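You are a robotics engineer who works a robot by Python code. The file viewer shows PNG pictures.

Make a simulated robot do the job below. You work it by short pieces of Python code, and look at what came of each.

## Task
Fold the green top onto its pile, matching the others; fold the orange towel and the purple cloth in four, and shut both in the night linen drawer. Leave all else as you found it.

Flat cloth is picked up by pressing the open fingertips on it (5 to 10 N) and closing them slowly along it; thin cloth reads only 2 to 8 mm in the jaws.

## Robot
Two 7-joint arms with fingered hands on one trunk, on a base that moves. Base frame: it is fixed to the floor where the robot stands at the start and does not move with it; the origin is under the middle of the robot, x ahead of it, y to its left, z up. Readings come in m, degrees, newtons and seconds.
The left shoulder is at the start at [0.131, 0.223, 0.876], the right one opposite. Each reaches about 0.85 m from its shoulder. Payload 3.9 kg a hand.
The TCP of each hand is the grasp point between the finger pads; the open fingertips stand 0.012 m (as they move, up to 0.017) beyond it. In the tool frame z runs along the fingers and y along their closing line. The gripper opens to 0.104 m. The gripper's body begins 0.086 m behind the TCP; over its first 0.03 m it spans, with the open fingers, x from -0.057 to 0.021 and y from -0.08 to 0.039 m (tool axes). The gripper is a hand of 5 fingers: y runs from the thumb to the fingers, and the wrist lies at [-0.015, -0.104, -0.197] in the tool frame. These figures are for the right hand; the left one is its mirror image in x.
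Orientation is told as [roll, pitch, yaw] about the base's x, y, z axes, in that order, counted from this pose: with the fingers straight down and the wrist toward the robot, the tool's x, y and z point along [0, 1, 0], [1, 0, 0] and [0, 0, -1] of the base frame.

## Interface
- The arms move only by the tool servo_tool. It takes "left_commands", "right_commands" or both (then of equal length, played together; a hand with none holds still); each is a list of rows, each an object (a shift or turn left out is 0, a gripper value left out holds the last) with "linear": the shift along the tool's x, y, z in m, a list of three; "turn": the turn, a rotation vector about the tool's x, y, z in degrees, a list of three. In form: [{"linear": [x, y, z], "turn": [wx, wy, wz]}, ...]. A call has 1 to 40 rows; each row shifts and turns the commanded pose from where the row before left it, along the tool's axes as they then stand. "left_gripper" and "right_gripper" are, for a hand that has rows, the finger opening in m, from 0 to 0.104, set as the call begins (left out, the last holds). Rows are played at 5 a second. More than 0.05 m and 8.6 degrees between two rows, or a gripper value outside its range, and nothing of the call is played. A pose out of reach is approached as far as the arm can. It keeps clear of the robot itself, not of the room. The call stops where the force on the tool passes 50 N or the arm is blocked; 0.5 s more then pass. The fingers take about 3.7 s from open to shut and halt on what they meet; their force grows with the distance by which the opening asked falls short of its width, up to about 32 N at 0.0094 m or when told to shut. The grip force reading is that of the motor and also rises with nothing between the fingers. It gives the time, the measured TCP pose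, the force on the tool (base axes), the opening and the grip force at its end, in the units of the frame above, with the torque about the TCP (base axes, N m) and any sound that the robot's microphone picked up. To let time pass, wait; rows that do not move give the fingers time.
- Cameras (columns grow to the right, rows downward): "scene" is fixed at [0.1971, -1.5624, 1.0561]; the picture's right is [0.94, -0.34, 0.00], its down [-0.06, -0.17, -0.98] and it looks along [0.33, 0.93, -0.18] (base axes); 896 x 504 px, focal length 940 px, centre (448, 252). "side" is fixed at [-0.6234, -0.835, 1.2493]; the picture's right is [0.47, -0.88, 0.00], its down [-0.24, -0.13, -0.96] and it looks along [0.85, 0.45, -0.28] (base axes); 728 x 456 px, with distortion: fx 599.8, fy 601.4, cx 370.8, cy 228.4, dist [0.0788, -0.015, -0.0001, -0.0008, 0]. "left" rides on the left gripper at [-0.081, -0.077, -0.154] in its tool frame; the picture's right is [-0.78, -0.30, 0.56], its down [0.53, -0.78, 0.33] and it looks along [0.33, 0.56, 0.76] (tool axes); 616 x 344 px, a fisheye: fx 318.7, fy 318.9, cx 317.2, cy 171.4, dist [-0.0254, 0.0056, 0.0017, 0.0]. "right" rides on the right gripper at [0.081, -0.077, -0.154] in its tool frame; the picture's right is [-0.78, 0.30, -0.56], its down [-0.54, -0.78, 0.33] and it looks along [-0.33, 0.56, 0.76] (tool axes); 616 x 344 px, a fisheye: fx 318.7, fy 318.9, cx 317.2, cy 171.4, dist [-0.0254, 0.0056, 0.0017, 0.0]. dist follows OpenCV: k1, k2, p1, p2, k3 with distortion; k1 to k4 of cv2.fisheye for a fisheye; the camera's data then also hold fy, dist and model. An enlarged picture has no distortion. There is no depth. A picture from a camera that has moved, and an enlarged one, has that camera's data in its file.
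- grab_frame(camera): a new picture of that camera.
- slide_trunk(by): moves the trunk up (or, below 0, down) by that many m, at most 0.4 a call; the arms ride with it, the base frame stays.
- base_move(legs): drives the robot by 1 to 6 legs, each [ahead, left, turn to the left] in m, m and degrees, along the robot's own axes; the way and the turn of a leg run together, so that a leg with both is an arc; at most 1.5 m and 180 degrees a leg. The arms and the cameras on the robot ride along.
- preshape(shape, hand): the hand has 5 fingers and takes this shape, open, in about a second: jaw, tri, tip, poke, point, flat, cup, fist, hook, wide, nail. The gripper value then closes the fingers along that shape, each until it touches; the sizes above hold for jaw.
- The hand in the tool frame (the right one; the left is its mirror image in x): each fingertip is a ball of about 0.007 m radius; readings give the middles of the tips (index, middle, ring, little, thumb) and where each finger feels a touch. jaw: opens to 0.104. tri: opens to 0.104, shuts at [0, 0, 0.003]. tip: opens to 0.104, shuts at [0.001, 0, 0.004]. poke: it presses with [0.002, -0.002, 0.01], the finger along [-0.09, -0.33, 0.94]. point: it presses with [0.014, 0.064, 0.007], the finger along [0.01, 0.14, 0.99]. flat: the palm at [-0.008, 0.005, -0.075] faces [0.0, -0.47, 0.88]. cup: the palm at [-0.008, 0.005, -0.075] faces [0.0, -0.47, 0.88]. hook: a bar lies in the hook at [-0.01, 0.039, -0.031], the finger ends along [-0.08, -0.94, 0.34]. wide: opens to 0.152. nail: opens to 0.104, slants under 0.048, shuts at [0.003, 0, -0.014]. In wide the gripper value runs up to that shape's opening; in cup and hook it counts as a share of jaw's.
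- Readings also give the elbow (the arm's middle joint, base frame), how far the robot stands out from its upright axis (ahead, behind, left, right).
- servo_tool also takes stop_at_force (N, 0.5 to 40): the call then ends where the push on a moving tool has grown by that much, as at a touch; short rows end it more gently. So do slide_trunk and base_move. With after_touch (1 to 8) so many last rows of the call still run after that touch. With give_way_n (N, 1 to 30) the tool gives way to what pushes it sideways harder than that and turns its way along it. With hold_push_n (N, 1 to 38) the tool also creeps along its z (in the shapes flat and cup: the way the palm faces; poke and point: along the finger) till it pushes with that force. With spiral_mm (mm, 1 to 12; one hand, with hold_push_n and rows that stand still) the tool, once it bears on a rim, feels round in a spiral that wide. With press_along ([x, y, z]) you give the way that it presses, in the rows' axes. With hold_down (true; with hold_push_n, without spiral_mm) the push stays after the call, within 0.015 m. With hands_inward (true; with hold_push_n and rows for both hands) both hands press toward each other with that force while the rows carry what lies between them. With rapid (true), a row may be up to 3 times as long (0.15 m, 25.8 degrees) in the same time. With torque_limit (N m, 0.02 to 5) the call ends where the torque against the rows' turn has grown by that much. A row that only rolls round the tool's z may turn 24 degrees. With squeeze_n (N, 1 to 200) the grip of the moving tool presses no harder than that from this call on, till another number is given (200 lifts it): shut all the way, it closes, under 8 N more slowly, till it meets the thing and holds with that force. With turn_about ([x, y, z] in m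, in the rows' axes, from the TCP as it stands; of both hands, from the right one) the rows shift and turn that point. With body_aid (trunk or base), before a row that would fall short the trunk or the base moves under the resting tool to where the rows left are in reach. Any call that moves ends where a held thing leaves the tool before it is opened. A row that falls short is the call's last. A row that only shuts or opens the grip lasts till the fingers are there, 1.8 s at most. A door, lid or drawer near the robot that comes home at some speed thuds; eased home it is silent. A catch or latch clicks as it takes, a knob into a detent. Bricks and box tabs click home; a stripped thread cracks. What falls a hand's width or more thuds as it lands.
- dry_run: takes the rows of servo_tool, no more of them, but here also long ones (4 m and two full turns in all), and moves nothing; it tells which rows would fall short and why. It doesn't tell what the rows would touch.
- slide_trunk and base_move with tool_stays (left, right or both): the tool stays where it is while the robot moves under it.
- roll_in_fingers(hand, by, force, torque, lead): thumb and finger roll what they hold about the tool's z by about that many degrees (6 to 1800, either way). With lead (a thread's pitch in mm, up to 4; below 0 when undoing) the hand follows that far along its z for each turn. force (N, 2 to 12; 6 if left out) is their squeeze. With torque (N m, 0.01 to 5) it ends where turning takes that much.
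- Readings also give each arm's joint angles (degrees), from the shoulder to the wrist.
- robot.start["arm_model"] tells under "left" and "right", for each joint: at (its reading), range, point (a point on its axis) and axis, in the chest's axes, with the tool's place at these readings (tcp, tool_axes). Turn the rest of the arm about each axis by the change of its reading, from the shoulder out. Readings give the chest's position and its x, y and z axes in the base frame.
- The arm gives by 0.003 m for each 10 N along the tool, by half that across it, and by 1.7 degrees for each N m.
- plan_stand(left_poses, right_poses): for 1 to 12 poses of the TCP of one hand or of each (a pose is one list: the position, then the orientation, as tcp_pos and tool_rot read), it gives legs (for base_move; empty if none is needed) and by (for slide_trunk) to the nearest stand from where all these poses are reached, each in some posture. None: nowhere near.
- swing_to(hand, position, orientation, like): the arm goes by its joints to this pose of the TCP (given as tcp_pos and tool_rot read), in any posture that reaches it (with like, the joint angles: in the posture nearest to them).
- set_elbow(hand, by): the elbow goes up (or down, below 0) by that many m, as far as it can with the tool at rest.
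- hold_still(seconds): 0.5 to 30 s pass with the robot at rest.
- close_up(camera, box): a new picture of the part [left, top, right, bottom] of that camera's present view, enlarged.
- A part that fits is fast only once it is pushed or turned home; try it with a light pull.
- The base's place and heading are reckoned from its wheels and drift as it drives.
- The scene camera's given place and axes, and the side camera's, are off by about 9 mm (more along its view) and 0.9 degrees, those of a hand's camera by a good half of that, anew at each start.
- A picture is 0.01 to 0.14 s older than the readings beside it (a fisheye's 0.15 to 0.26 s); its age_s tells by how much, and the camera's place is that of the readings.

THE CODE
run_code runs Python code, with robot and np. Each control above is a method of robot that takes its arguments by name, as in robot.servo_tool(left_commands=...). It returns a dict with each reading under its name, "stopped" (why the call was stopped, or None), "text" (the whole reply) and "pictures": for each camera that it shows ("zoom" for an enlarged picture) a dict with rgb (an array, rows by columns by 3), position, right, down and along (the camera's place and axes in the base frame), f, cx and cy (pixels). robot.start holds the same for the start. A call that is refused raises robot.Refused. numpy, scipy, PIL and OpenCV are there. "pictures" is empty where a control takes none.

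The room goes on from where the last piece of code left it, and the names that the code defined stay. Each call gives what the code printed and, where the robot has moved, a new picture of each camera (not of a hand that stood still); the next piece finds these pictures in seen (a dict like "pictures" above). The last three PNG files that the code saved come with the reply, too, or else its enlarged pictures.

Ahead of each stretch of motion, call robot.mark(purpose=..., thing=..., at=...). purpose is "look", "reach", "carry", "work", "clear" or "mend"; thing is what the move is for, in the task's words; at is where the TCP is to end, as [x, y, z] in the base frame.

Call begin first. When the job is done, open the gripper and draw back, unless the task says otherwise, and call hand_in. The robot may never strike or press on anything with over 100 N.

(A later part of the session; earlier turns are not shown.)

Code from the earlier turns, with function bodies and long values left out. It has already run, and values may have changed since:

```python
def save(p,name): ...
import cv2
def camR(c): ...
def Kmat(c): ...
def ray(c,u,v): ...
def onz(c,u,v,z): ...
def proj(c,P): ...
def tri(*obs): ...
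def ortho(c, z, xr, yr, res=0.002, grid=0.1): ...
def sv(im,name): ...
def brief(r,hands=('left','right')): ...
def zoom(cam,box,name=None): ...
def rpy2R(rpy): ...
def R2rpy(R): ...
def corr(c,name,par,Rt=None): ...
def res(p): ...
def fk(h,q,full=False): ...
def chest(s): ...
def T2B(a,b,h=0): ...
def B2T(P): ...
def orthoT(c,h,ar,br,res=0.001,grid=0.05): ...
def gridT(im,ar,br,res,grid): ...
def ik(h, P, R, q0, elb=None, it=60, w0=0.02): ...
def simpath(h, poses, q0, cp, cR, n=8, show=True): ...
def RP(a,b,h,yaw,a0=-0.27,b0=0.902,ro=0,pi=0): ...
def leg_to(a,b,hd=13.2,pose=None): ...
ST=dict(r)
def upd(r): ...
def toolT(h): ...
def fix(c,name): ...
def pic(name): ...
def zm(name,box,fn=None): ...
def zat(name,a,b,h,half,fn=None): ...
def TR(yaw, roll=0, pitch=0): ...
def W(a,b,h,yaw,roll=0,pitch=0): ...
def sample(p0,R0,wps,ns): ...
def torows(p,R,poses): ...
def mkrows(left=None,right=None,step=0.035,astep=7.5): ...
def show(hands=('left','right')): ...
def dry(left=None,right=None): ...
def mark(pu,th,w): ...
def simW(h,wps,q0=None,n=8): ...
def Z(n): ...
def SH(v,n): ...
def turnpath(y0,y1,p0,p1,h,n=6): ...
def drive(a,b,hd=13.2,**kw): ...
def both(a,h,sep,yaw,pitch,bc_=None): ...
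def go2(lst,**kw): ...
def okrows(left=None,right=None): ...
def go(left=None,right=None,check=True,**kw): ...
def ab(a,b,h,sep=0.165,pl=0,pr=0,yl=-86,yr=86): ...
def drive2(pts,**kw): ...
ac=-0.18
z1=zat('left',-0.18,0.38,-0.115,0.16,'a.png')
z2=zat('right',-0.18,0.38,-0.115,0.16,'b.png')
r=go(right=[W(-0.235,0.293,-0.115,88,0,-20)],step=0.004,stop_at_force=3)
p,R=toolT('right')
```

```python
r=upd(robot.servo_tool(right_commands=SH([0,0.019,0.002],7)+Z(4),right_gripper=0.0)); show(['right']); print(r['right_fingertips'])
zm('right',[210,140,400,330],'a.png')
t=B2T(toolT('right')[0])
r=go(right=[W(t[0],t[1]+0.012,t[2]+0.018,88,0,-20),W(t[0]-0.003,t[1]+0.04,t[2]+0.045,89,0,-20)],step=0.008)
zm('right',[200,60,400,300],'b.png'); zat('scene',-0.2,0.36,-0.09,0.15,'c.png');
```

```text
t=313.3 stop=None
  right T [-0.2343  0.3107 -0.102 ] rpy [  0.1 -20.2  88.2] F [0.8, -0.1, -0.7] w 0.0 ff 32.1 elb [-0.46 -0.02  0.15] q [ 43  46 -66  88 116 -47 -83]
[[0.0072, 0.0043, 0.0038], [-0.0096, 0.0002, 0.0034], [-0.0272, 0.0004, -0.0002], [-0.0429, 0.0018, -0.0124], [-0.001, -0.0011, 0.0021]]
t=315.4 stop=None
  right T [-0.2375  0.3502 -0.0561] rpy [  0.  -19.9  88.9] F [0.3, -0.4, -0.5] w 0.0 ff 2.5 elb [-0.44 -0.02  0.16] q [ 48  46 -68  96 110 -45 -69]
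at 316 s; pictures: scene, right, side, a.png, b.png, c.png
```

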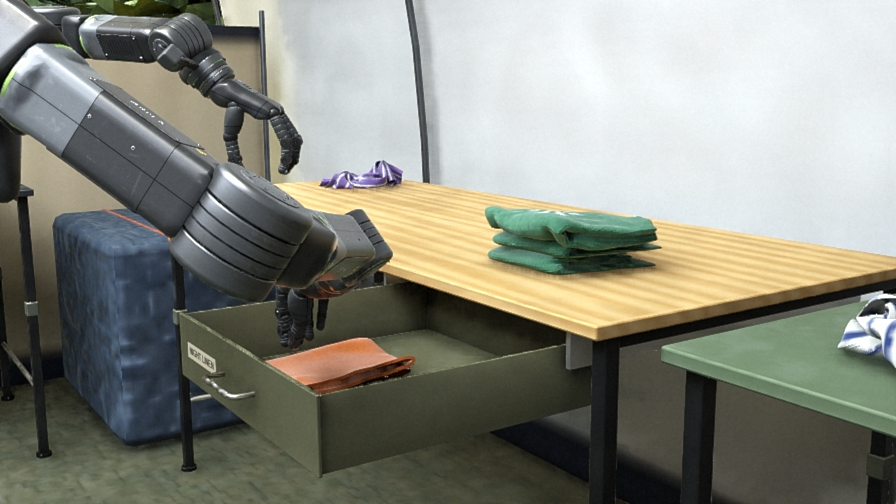

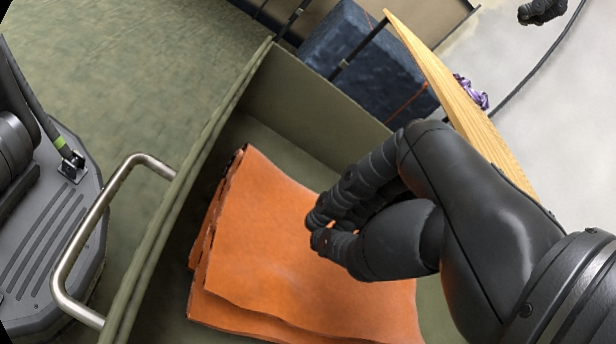

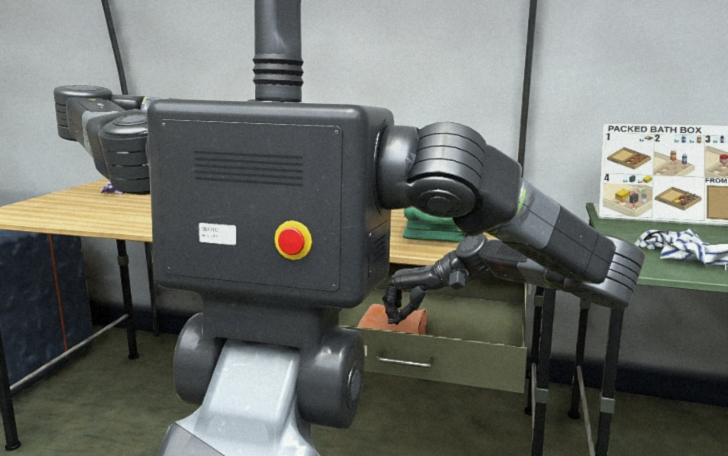

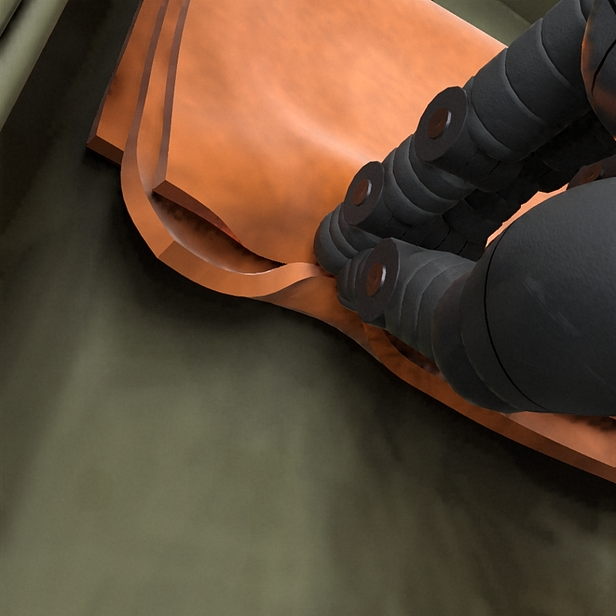

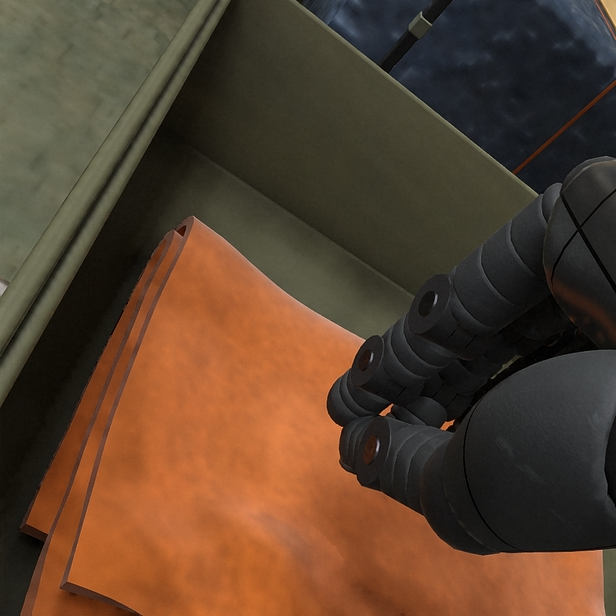

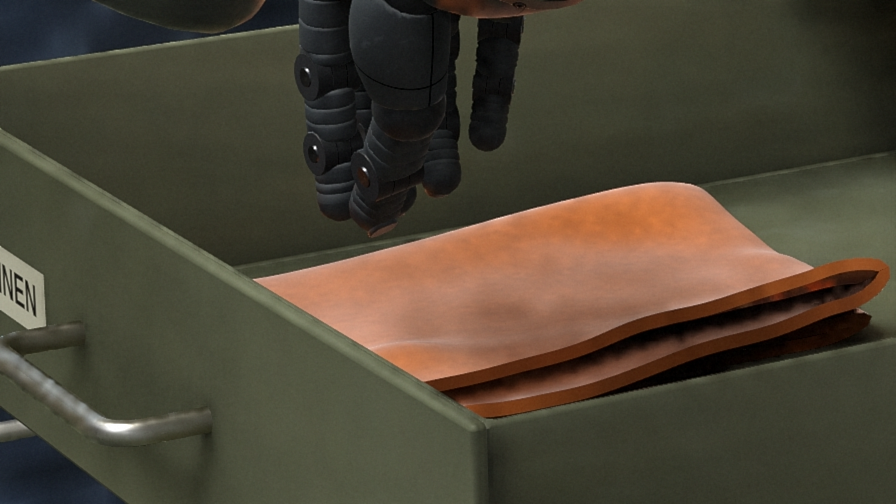

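```python
r=go(right=[W(-0.236,0.315,-0.065,88,0,-19),W(-0.236,0.302,-0.08,88,0,-19),W(-0.236,0.302,-0.094,88,0,-19)],rg=0.062,step=0.005)
r=go(right=[W(-0.236,0.304,-0.108,88,0,-19)],step=0.004,stop_at_force=3)
p,R=toolT('right'); print([B2T(p+R@np.array(t)) for t in ST['right_fingertips']])
r=upd(robot.servo_tool(right_commands=SH([0,0.025,0.005],11)+Z(4),right_gripper=0.0)); show(['right']); print(r['right_fingertips'])
zm('right',[210,140,400,330],'a.png'); zat('scene',-0.2,0.33,-0.1,0.12,'c.png');
```

```text
t=321.5 stop=None
  right T [-0.2352  0.3022 -0.0943] rpy [ -0.2 -19.1  87.9] F [0.3, 0.0, -1.0] w 0.0607 ff 0.0 elb [-0.46 -0.03  0.15] q [ 44  48 -66  90 115 -47 -80]
t=322.9 stop=stopped in row 4 (right hand): the force on the tool changed by as much as was asked; the commanded pose now lies on the row's line, as far along as the tool got
  right T [-0.2358  0.3039 -0.1032] rpy [ -0.3 -19.   87.9] F [0.2, -0.2, 0.0] w 0.0607 ff 0.0 elb [-0.46 -0.03  0.15] q [ 43  47 -66  89 115 -47 -81]
[array([-0.2403,  0.3408, -0.0941]), array([-0.2232,  0.3407, -0.0947]), array([-0.207 ,  0.3389, -0.0915]), array([-0.1919,  0.3374, -0.0782]), array([-0.2372,  0.2685, -0.1196])]
t=326.0 stop=None
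  right T [-0.2353  0.3293 -0.0996] rpy [ -0.3 -19.1  88. ] F [0.7, -0.1, 0.5] w 0.0 ff 31.7 elb [-0.45 -0.02  0.14] q [ 44  45 -67  90 112 -45 -77]
[[0.0077, 0.0012, 0.0045], [-0.0118, -0.0004, 0.0039], [-0.0272, 0.0003, 0.0007], [-0.0429, 0.0022, -0.0133], [0.0002, -0.0076, 0.0033]]
at 326 s; pictures: scene, right, side, a.png, c.png
```

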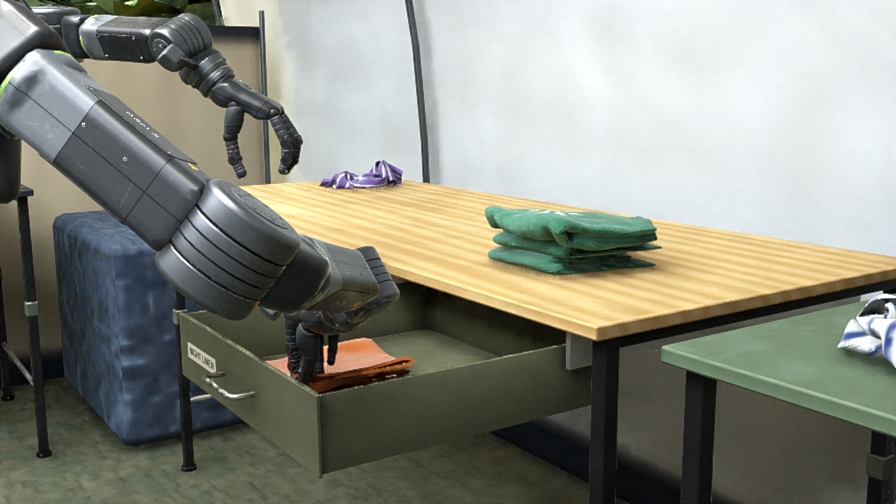

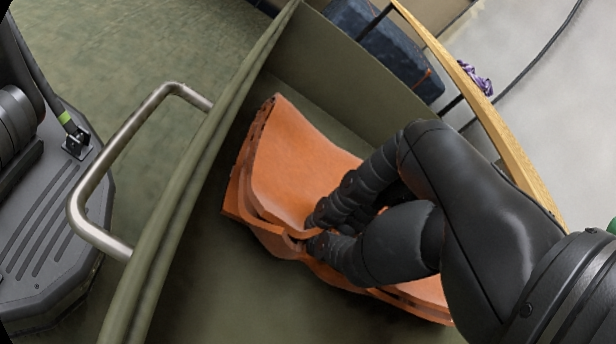

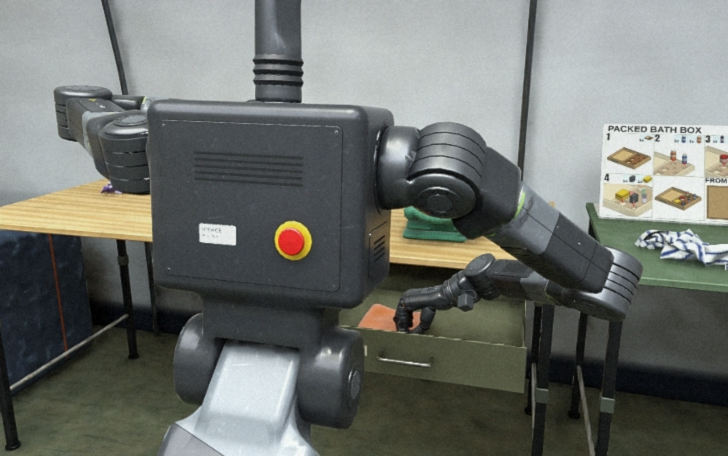

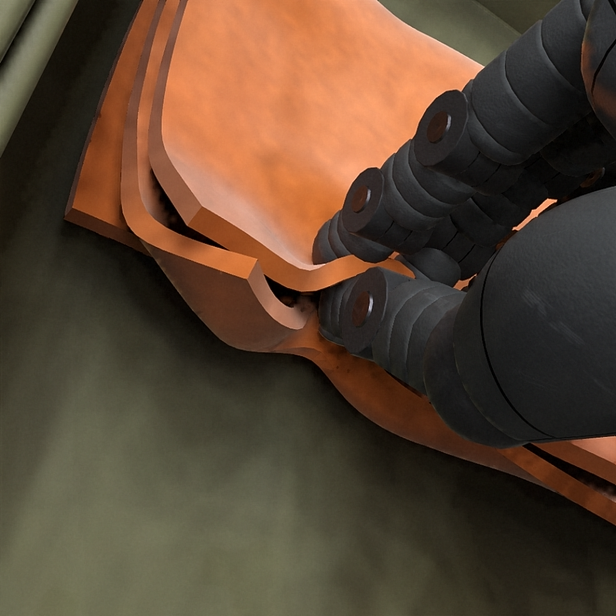

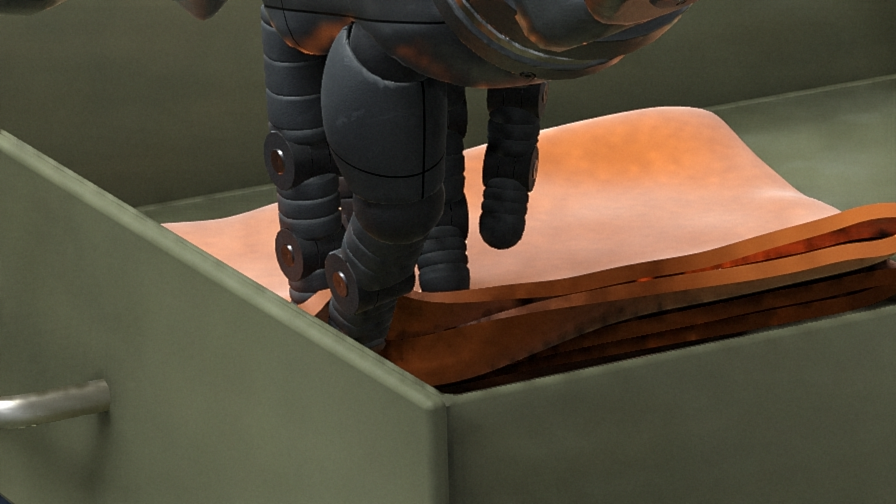

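```python
r=go(right=[W(-0.237,0.338,-0.083,88,0,-19),W(-0.24,0.365,-0.058,89,0,-19)],step=0.007)
zm('right',[170,100,400,344],'a.png'); zat('scene',-0.2,0.36,-0.09,0.15,'c.png'); zat('side',-0.2,0.36,-0.09,0.12,'b.png');
```

```text
t=328.3 stop=None
  right T [-0.24    0.3651 -0.0586] rpy [  0.2 -19.2  88.9] F [0.5, 0.1, -0.3] w 0.0 ff 32.1 elb [-0.44 -0.01  0.15] q [ 49  44 -68  97 106 -44 -66]
at 328 s; pictures: scene, right, side, a.png, c.png, b.png
```

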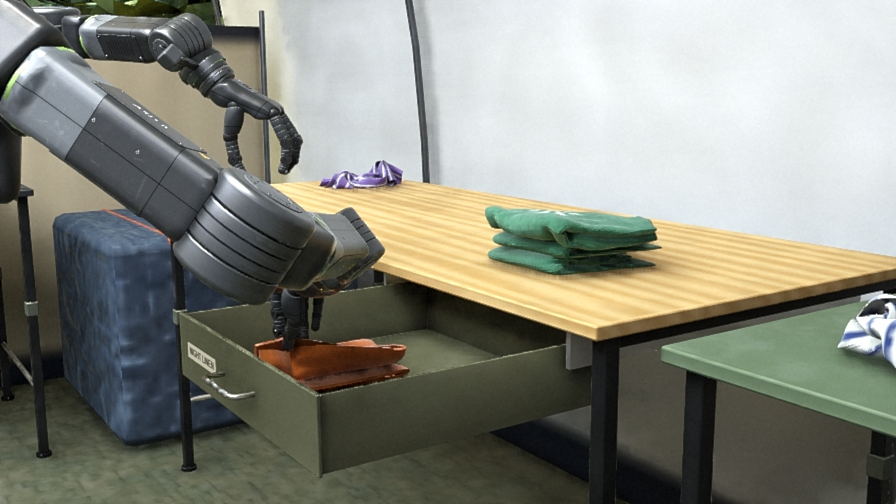

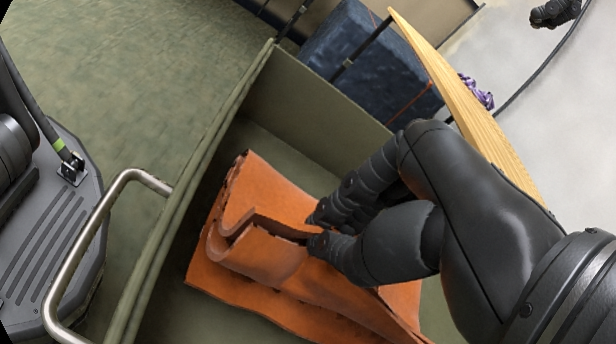

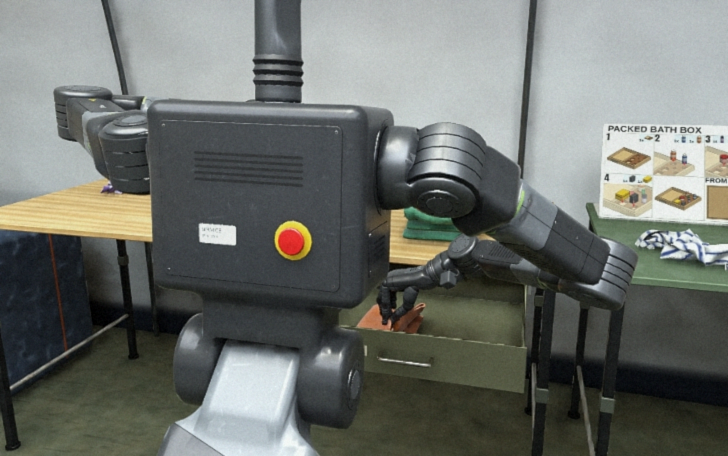

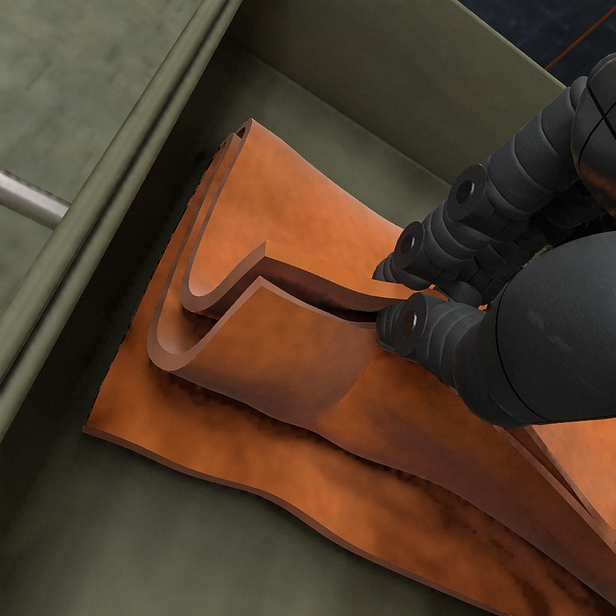

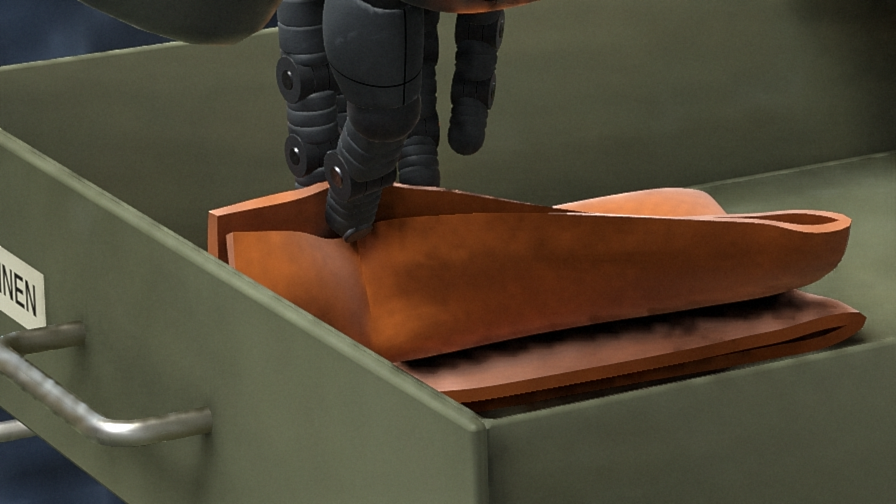

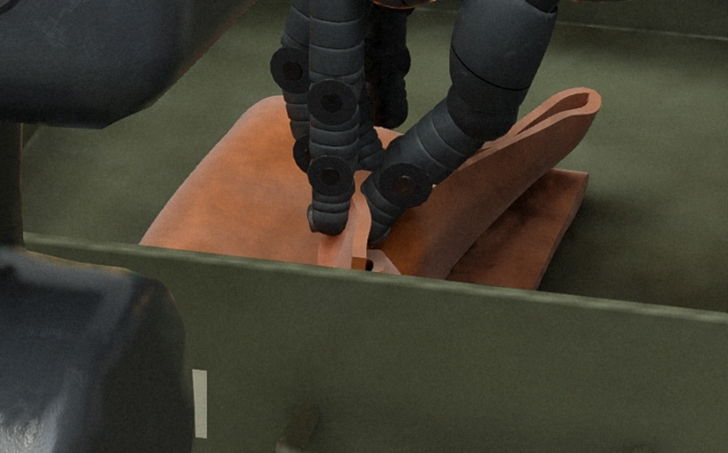

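```python
r=go(right=[W(-0.238,0.41,-0.022,89,0,-14),W(-0.236,0.455,-0.003,89,0,-8),W(-0.236,0.474,-0.008,89,0,-6)],step=0.009)
zat('scene',-0.2,0.42,-0.07,0.17,'c.png'); zat('side',-0.2,0.40,-0.08,0.13,'b.png'); zat('left',-0.2,0.42,-0.09,0.15,'a.png');
```

```text
t=332.5 stop=None
  right T [-0.236   0.474  -0.0088] rpy [-0.1 -5.9 89.2] F [0.2, 0.2, -0.3] w 0.0 ff 32.1 elb [-0.35  0.07  0.19] q [ 67  27 -81  99  81 -50 -26]
at 333 s; pictures: scene, right, side, c.png, b.png, a.png
```

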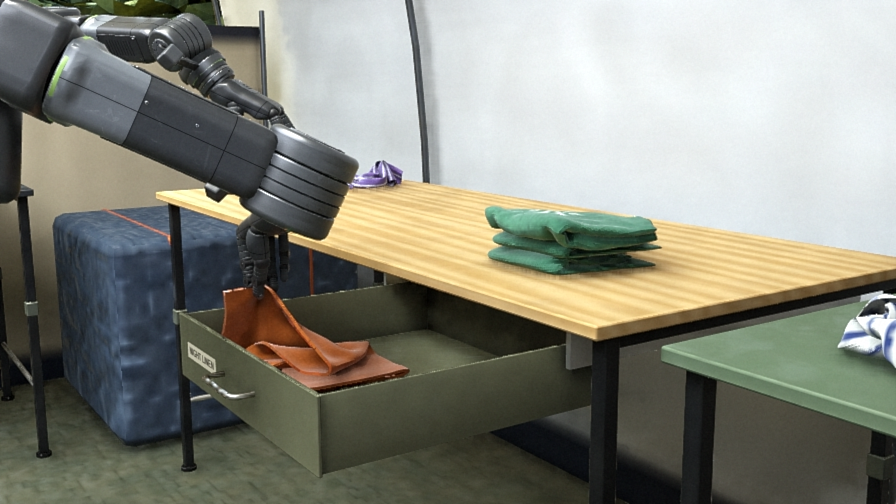

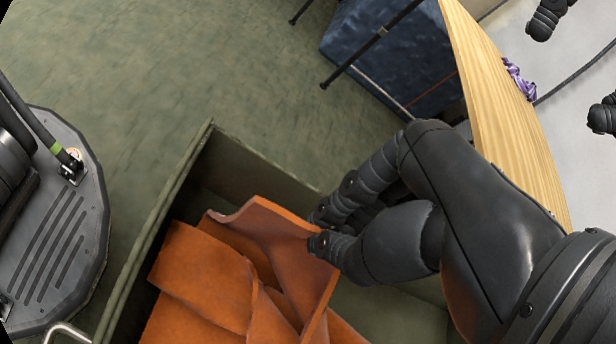

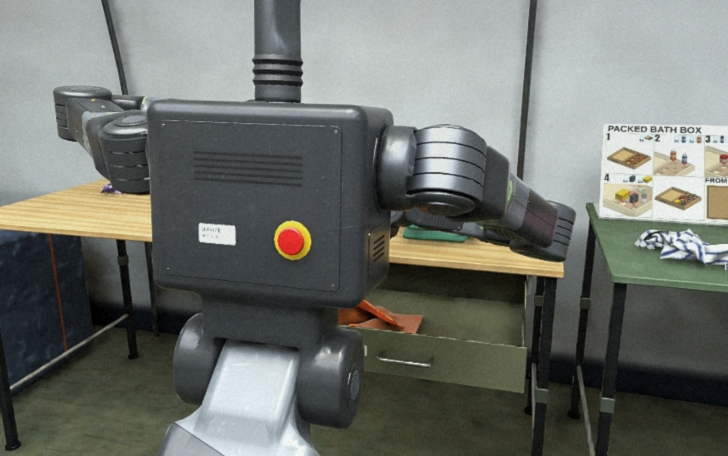

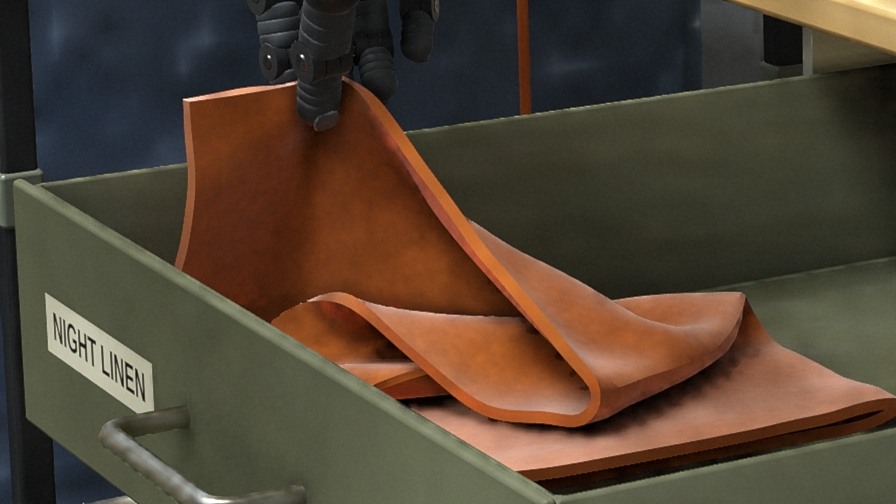

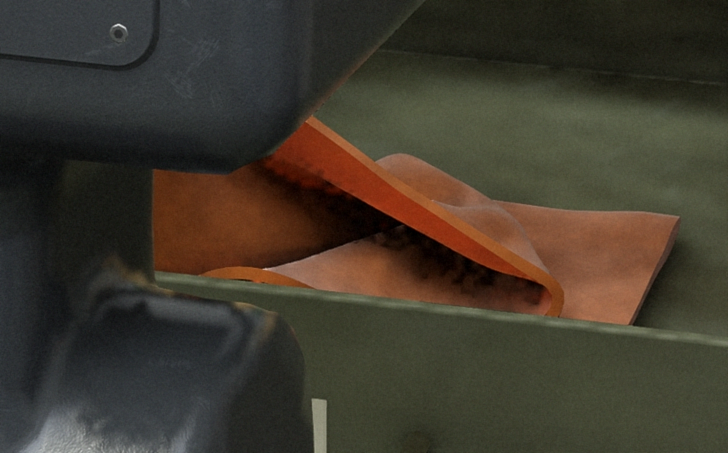

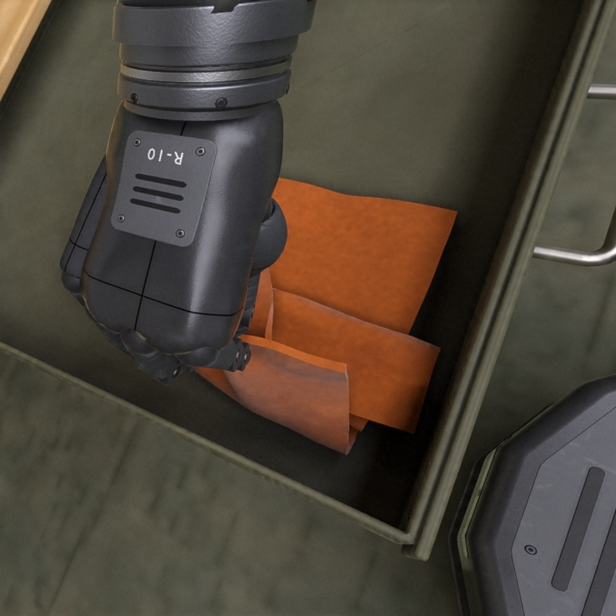

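```python
show()
```

```text
t=332.5 stop=None
  left T [-0.1912  0.5423  0.1583] rpy [ -0.4  -5.2 -38.2] F [-0.4, -0.3, 0.1] w 0.0496 ff 0.0 elb [-0.41  0.9   0.37] q [106  55 -99 124  69 -51  41]
  right T [-0.236   0.474  -0.0088] rpy [-0.1 -5.9 89.2] F [0.2, 0.2, -0.3] w 0.0 ff 32.1 elb [-0.35  0.07  0.19] q [ 67  27 -81  99  81 -50 -26]
at 333 s; pictures: none, as the robot has not moved
```

```python
cl=pic('left');cr=pic('right')
sv(cv2.resize(cl['rgb'].astype(np.uint8),None,fx=2,fy=2,interpolation=cv2.INTER_CUBIC),'a.png')
sv(cv2.resize(cr['rgb'].astype(np.uint8),None,fx=2,fy=2,interpolation=cv2.INTER_CUBIC),'b.png')
z=zat('side',-0.2,0.38,-0.08,0.3,'c.png')
```

```text
at 333 s; pictures: a.png, b.png, c.png
```

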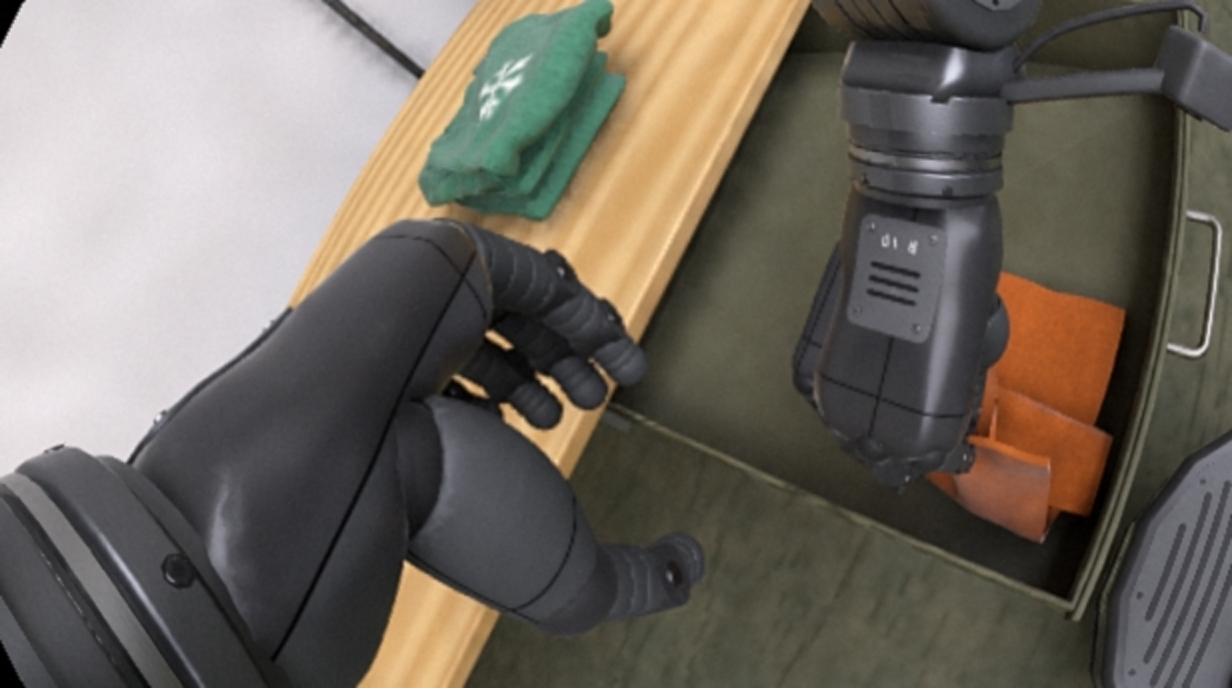

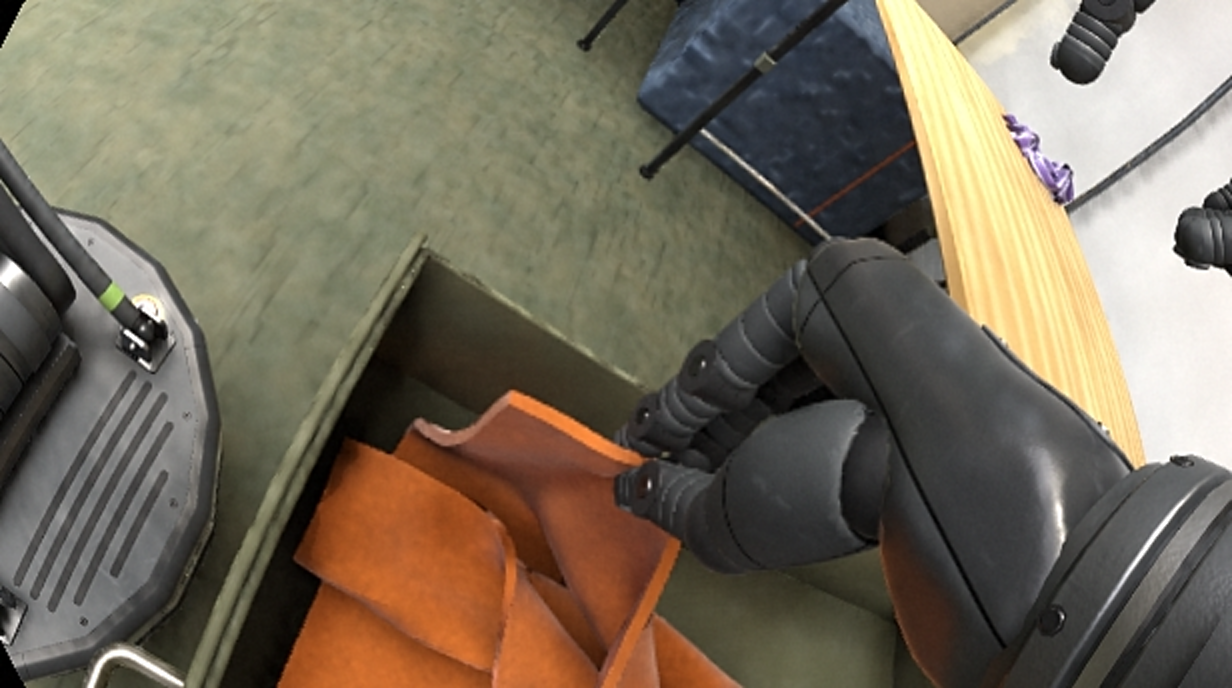

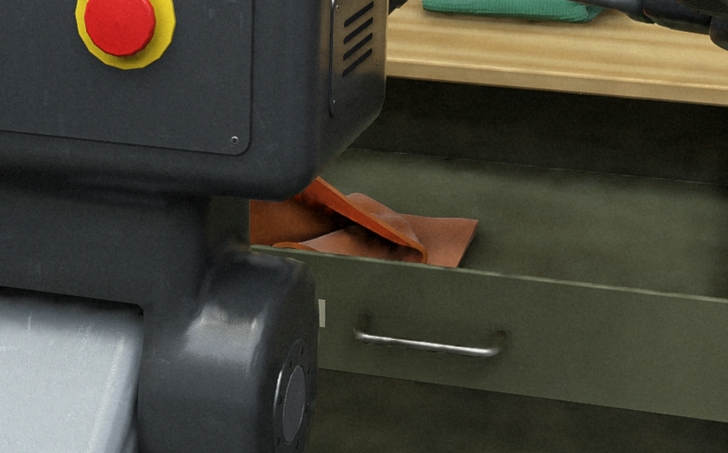

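```python
z1=zm('left',[455,120,595,290],'a.png')
z2=zm('right',[130,180,370,344],'b.png')
z3=zat('scene',-0.2,0.38,-0.08,0.25,'c.png')
print(z1['rgb'].shape,z2['rgb'].shape)
```

```text
(616, 616, 3) (616, 616, 3)
at 333 s; pictures: a.png, b.png, c.png
```

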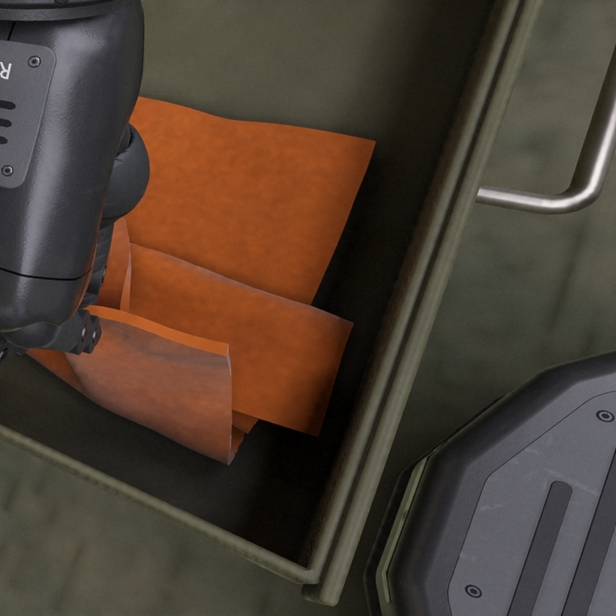

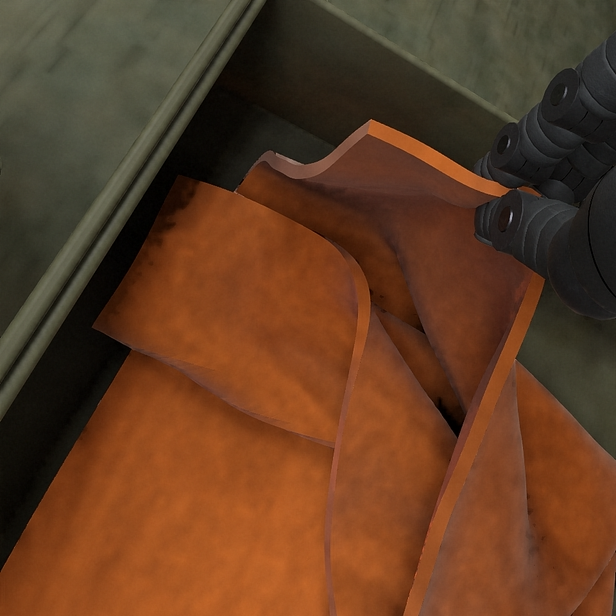

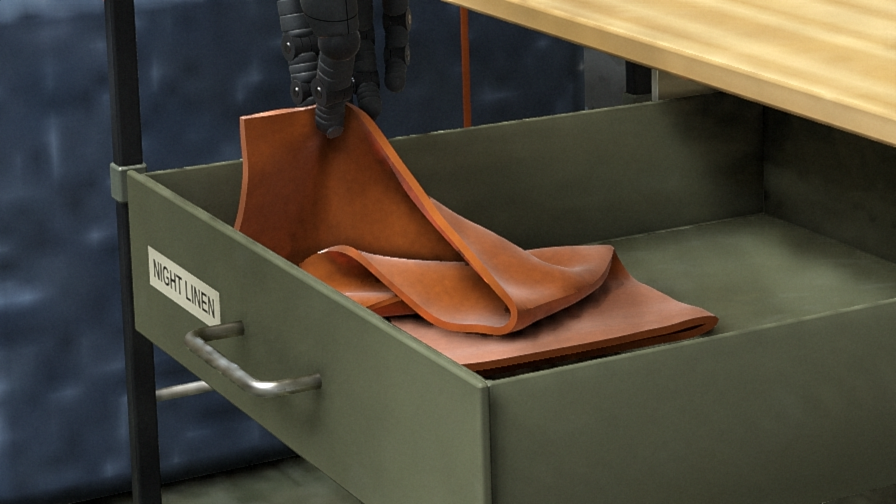

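```python
w1=W(-0.228,0.528,-0.016,89,0,-12)
mark('mend','orange towel',w1)
go(right=[w1],step=0.02,stop_at_force=8)
upd(robot.servo_tool(right_commands=Z(4),right_gripper=0.03))
L,R=ab(-0.181,0.327,0.03,pl=-3,pr=-3)
print(okrows(left=[W(-0.15,0.56,0.15,-55,0,-5),W(-0.11,0.45,0.10,-80,0,-3),L],right=[W(-0.235,0.50,0.025,88,0,-10),W(-0.26,0.39,0.04,86,0,-5),R]))
z3=zat('scene',-0.2,0.38,-0.08,0.25,'c.png')
z1=zm('left',[430,120,600,290],'a.png')
```

```text
t=335.4 stop=None
  right T [-0.2281  0.5278 -0.0164] rpy [  0.  -11.7  88.9] F [0.2, -0.3, -0.5] w 0.0 ff 31.6 elb [-0.34  0.11  0.17] q [ 64  20 -79  92  81 -45 -29]
True
at 337 s; pictures: scene, right, side, c.png, a.png
```

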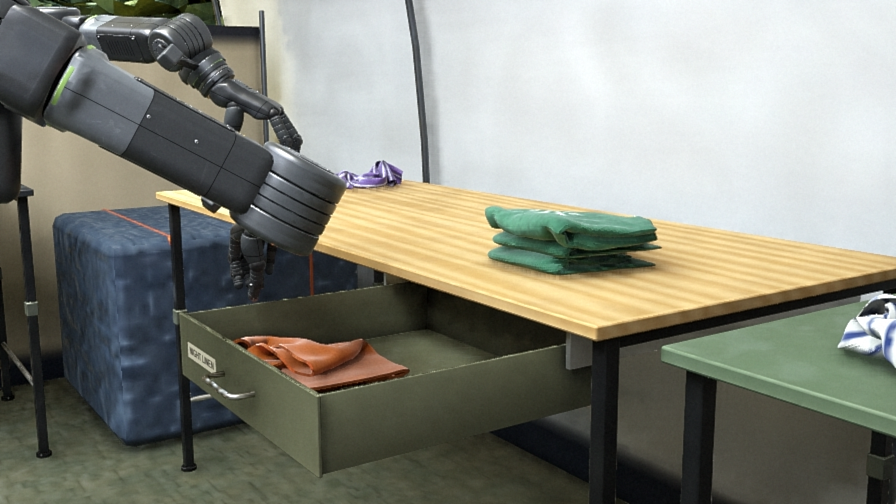

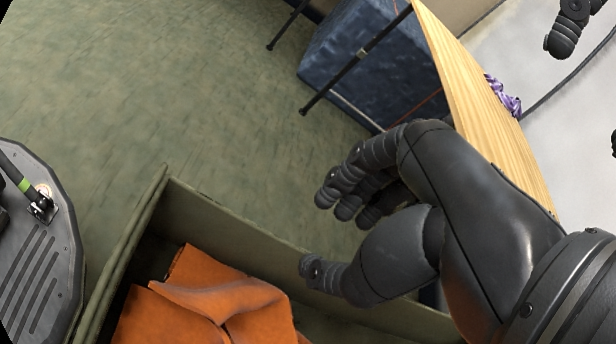

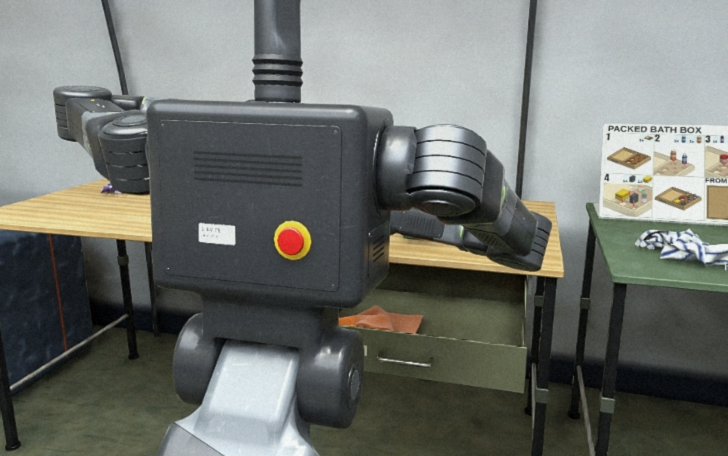

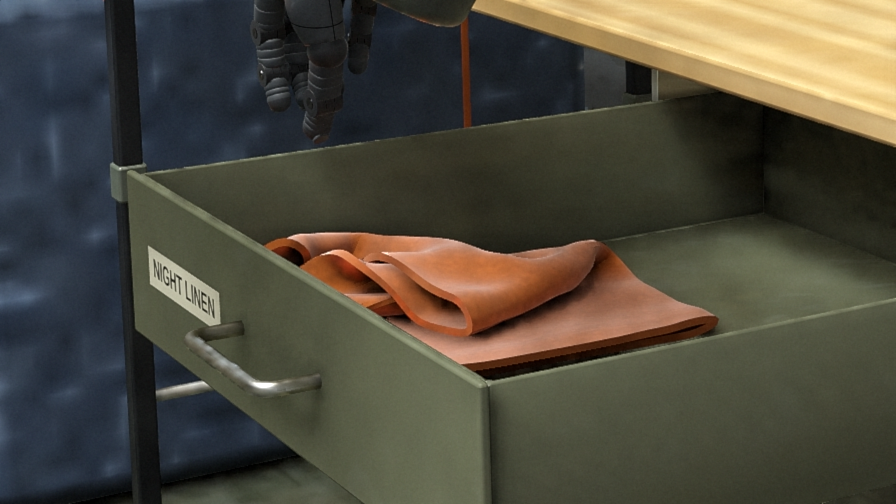

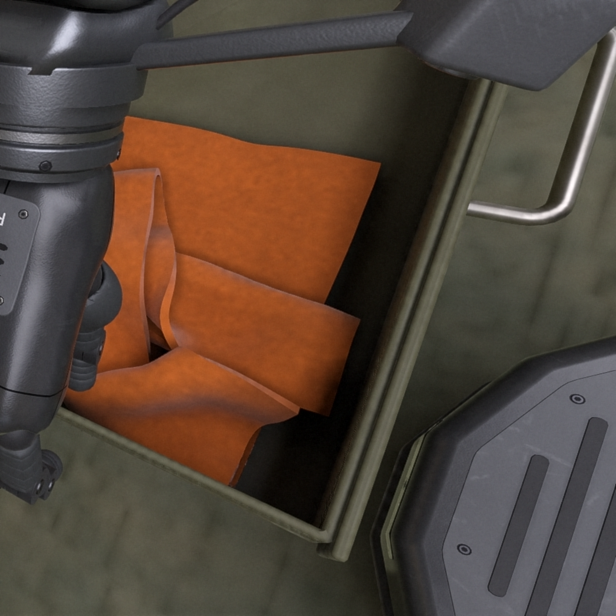

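```python
L,R=ab(-0.181,0.329,-0.045,sep=0.165,pl=3,pr=-3)
lw=[W(-0.16,0.55,0.15,-50,0,-4),W(-0.11,0.47,0.10,-78,0,0),W(-0.10,0.37,0.02,-86,0,3),L]
rw=[W(-0.245,0.44,0.0,88,0,-8),W(-0.26,0.36,-0.01,86,0,-4),W(-0.263,0.335,-0.03,86,0,-3),R]
mark('mend','orange towel',R)
go(left=lw,right=rw,lg=0.05,rg=0.05)
cl=pic('left');cr=pic('right');cs=pic('scene')
o1=orthoT(cl,-0.118,(-0.34,-0.02),(0.24,0.54),0.0006);o2=orthoT(cr,-0.118,(-0.34,-0.02),(0.24,0.54),0.0006)
sv(np.hstack([o1,o2]),'a.png')
z3=zat('scene',-0.2,0.38,-0.08,0.25,'c.png')
print({k:v for k,v in ST.items() if 'tip' in k})
```

```text
t=341.0 stop=None
  left T [-0.0987  0.3273 -0.0446] rpy [  0.    3.1 -85.8] F [-0.2, -0.2, 0.0] w 0.0496 ff 0.2 elb [-0.29  0.63  0.24] q [ 79   1 -95  50 106 -50 -48]
  right T [-0.2633  0.3286 -0.0451] rpy [ 0.4 -3.  86. ] F [-0.1, 0.3, -0.3] w 0.0496 ff 0.0 elb [-0.42 -0.03  0.2 ] q [ 60  49 -80 109  86 -47 -37]
{'left_fingertips': [[-0.0046, 0.0325, 0.0044], [0.0103, 0.0323, 0.0038], [0.0279, 0.0323, -0.0004], [0.0425, 0.0352, -0.0127], [0.0001, -0.0334, 0.0025]], 'right_fingertips': [[0.0061, 0.0323, 0.0045], [-0.011, 0.032, 0.0045], [-0.0269, 0.032, -0.0005], [-0.0427, 0.0343, -0.0123], [-0.0006, -0.0335, 0.0023]]}
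at 341 s; pictures: scene, right, left, side, a.png, c.png
```

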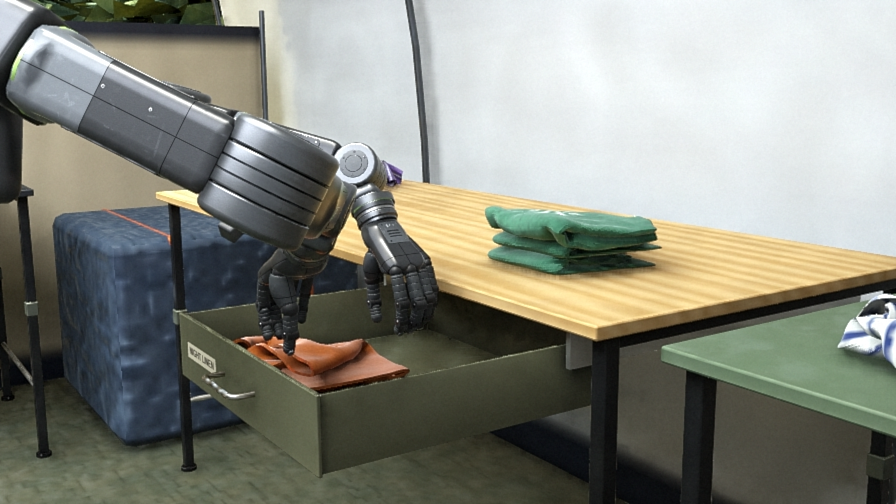

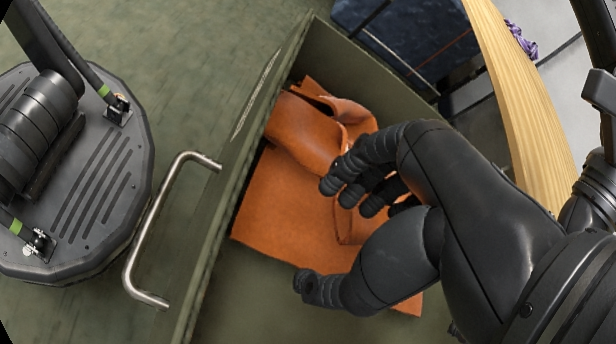

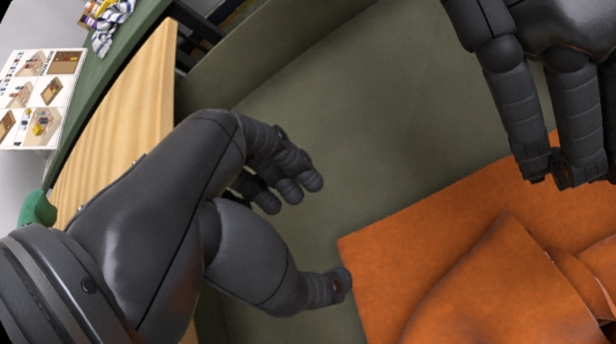

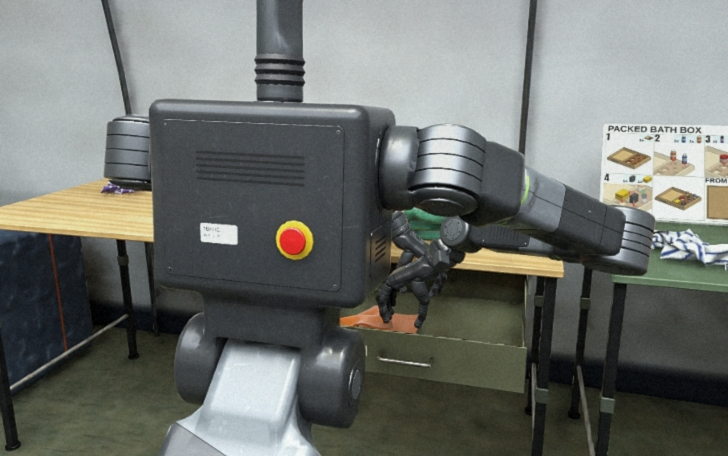

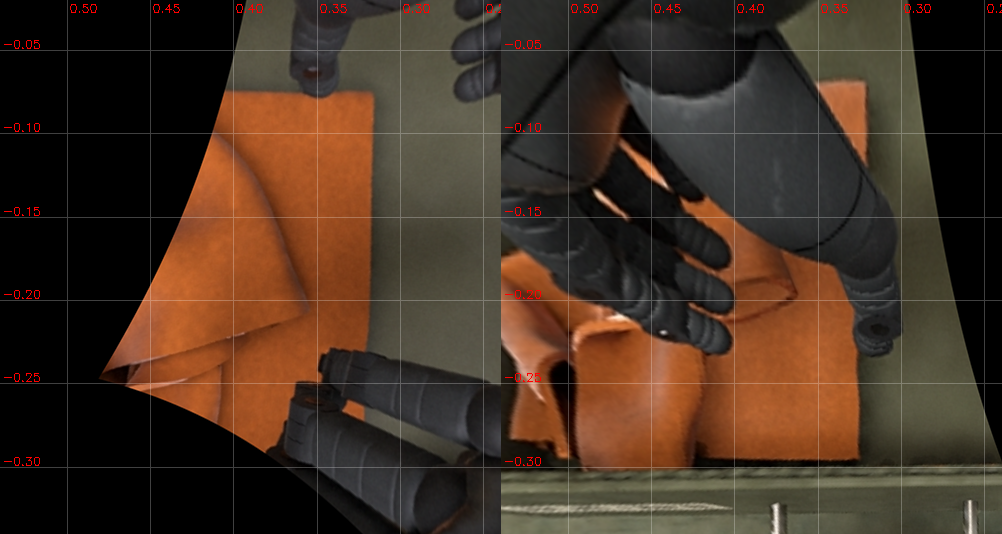

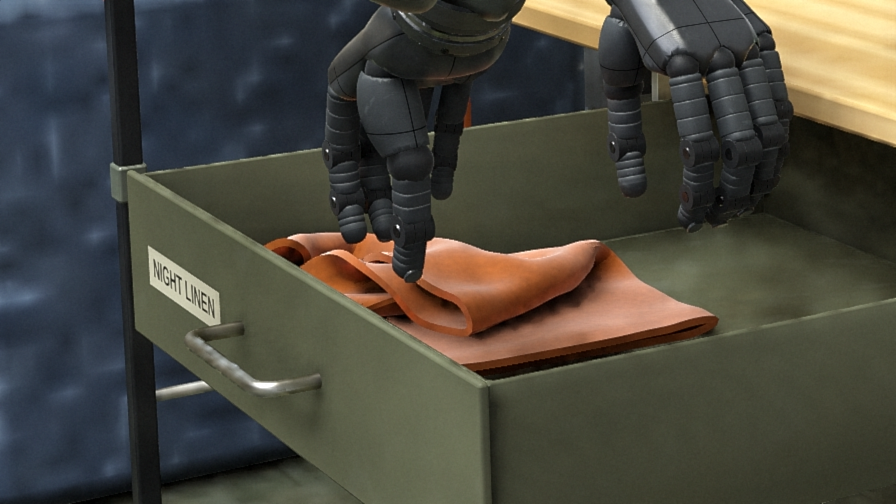

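```python
L=W(-0.101,0.328,-0.101,-88,0,5.5); R=W(-0.264,0.331,-0.101,88,0,-7)
mark('mend','orange towel',R)
go(left=[L],right=[R],step=0.02,stop_at_force=10)
r=upd(robot.servo_tool(left_commands=Z(8),right_commands=Z(8),hold_push_n=8)); show()
print({k:v for k,v in ST.items() if 'touch' in k})
r=upd(robot.servo_tool(left_commands=SH([0,-0.012,0.002],8)+Z(4),right_commands=SH([0,0.012,0.002],8)+Z(4),left_gripper=0,right_gripper=0,hold_push_n=8)); show()
z1=zm('left',[250,140,410,300]);z2=zm('right',[230,150,390,310])
sv(np.hstack([z1['rgb'],z2['rgb']]).astype(np.uint8),'a.png')
z3=zat('scene',-0.2,0.38,-0.08,0.25,'c.png')
```

```text
t=343.6 stop=None
  left T [-0.1011  0.3279 -0.101 ] rpy [  0.1   5.3 -88.2] F [-0.4, -0.4, 0.4] w 0.0496 ff 0.1 elb [-0.31  0.6   0.21] q [ 74  -5 -96  37 108 -50 -58]
  right T [-0.2636  0.3306 -0.1012] rpy [-0.4 -7.1 88. ] F [0.0, -0.1, -0.2] w 0.0496 ff 0.1 elb [-0.43 -0.02  0.17] q [ 53  47 -80 101  92 -41 -52]
t=345.8 stop=None
  left T [-0.1013  0.3281 -0.1131] rpy [ -0.    4.9 -88.2] F [-0.6, -0.4, 9.8] w 0.0499 ff 0.1 elb [-0.31  0.59  0.2 ] q [ 72  -6 -95  32 109 -50 -62]
  right T [-0.2635  0.3331 -0.1115] rpy [-0.5 -6.8 88. ] F [-0.5, -1.2, 7.6] w 0.0499 ff 0.1 elb [-0.43 -0.02  0.17] q [ 52  46 -80  99  91 -40 -53]
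{'left_touch': [[-0.0101, 0.0334, 0.0121], [0.0077, 0.0308, 0.0122], None, None, None], 'right_touch': [None, None, None, None, [0.0034, -0.0372, 0.0118]]}
t=348.7 stop=None
  left T [-0.102   0.3408 -0.1136] rpy [  0.    5.6 -88.2] F [-2.0, -0.3, 8.0] w 0.0 ff 32.0 elb [-0.31  0.6   0.2 ] q [ 73  -4 -95  36 108 -50 -60]
  right T [-0.2613  0.3471 -0.1109] rpy [-0.6 -7.5 88. ] F [2.1, 1.8, 8.8] w 0.0 ff 32.1 elb [-0.43 -0.01  0.16] q [ 52  44 -80  99  90 -40 -52]
at 349 s; pictures: scene, right, left, side, a.png, c.png
```

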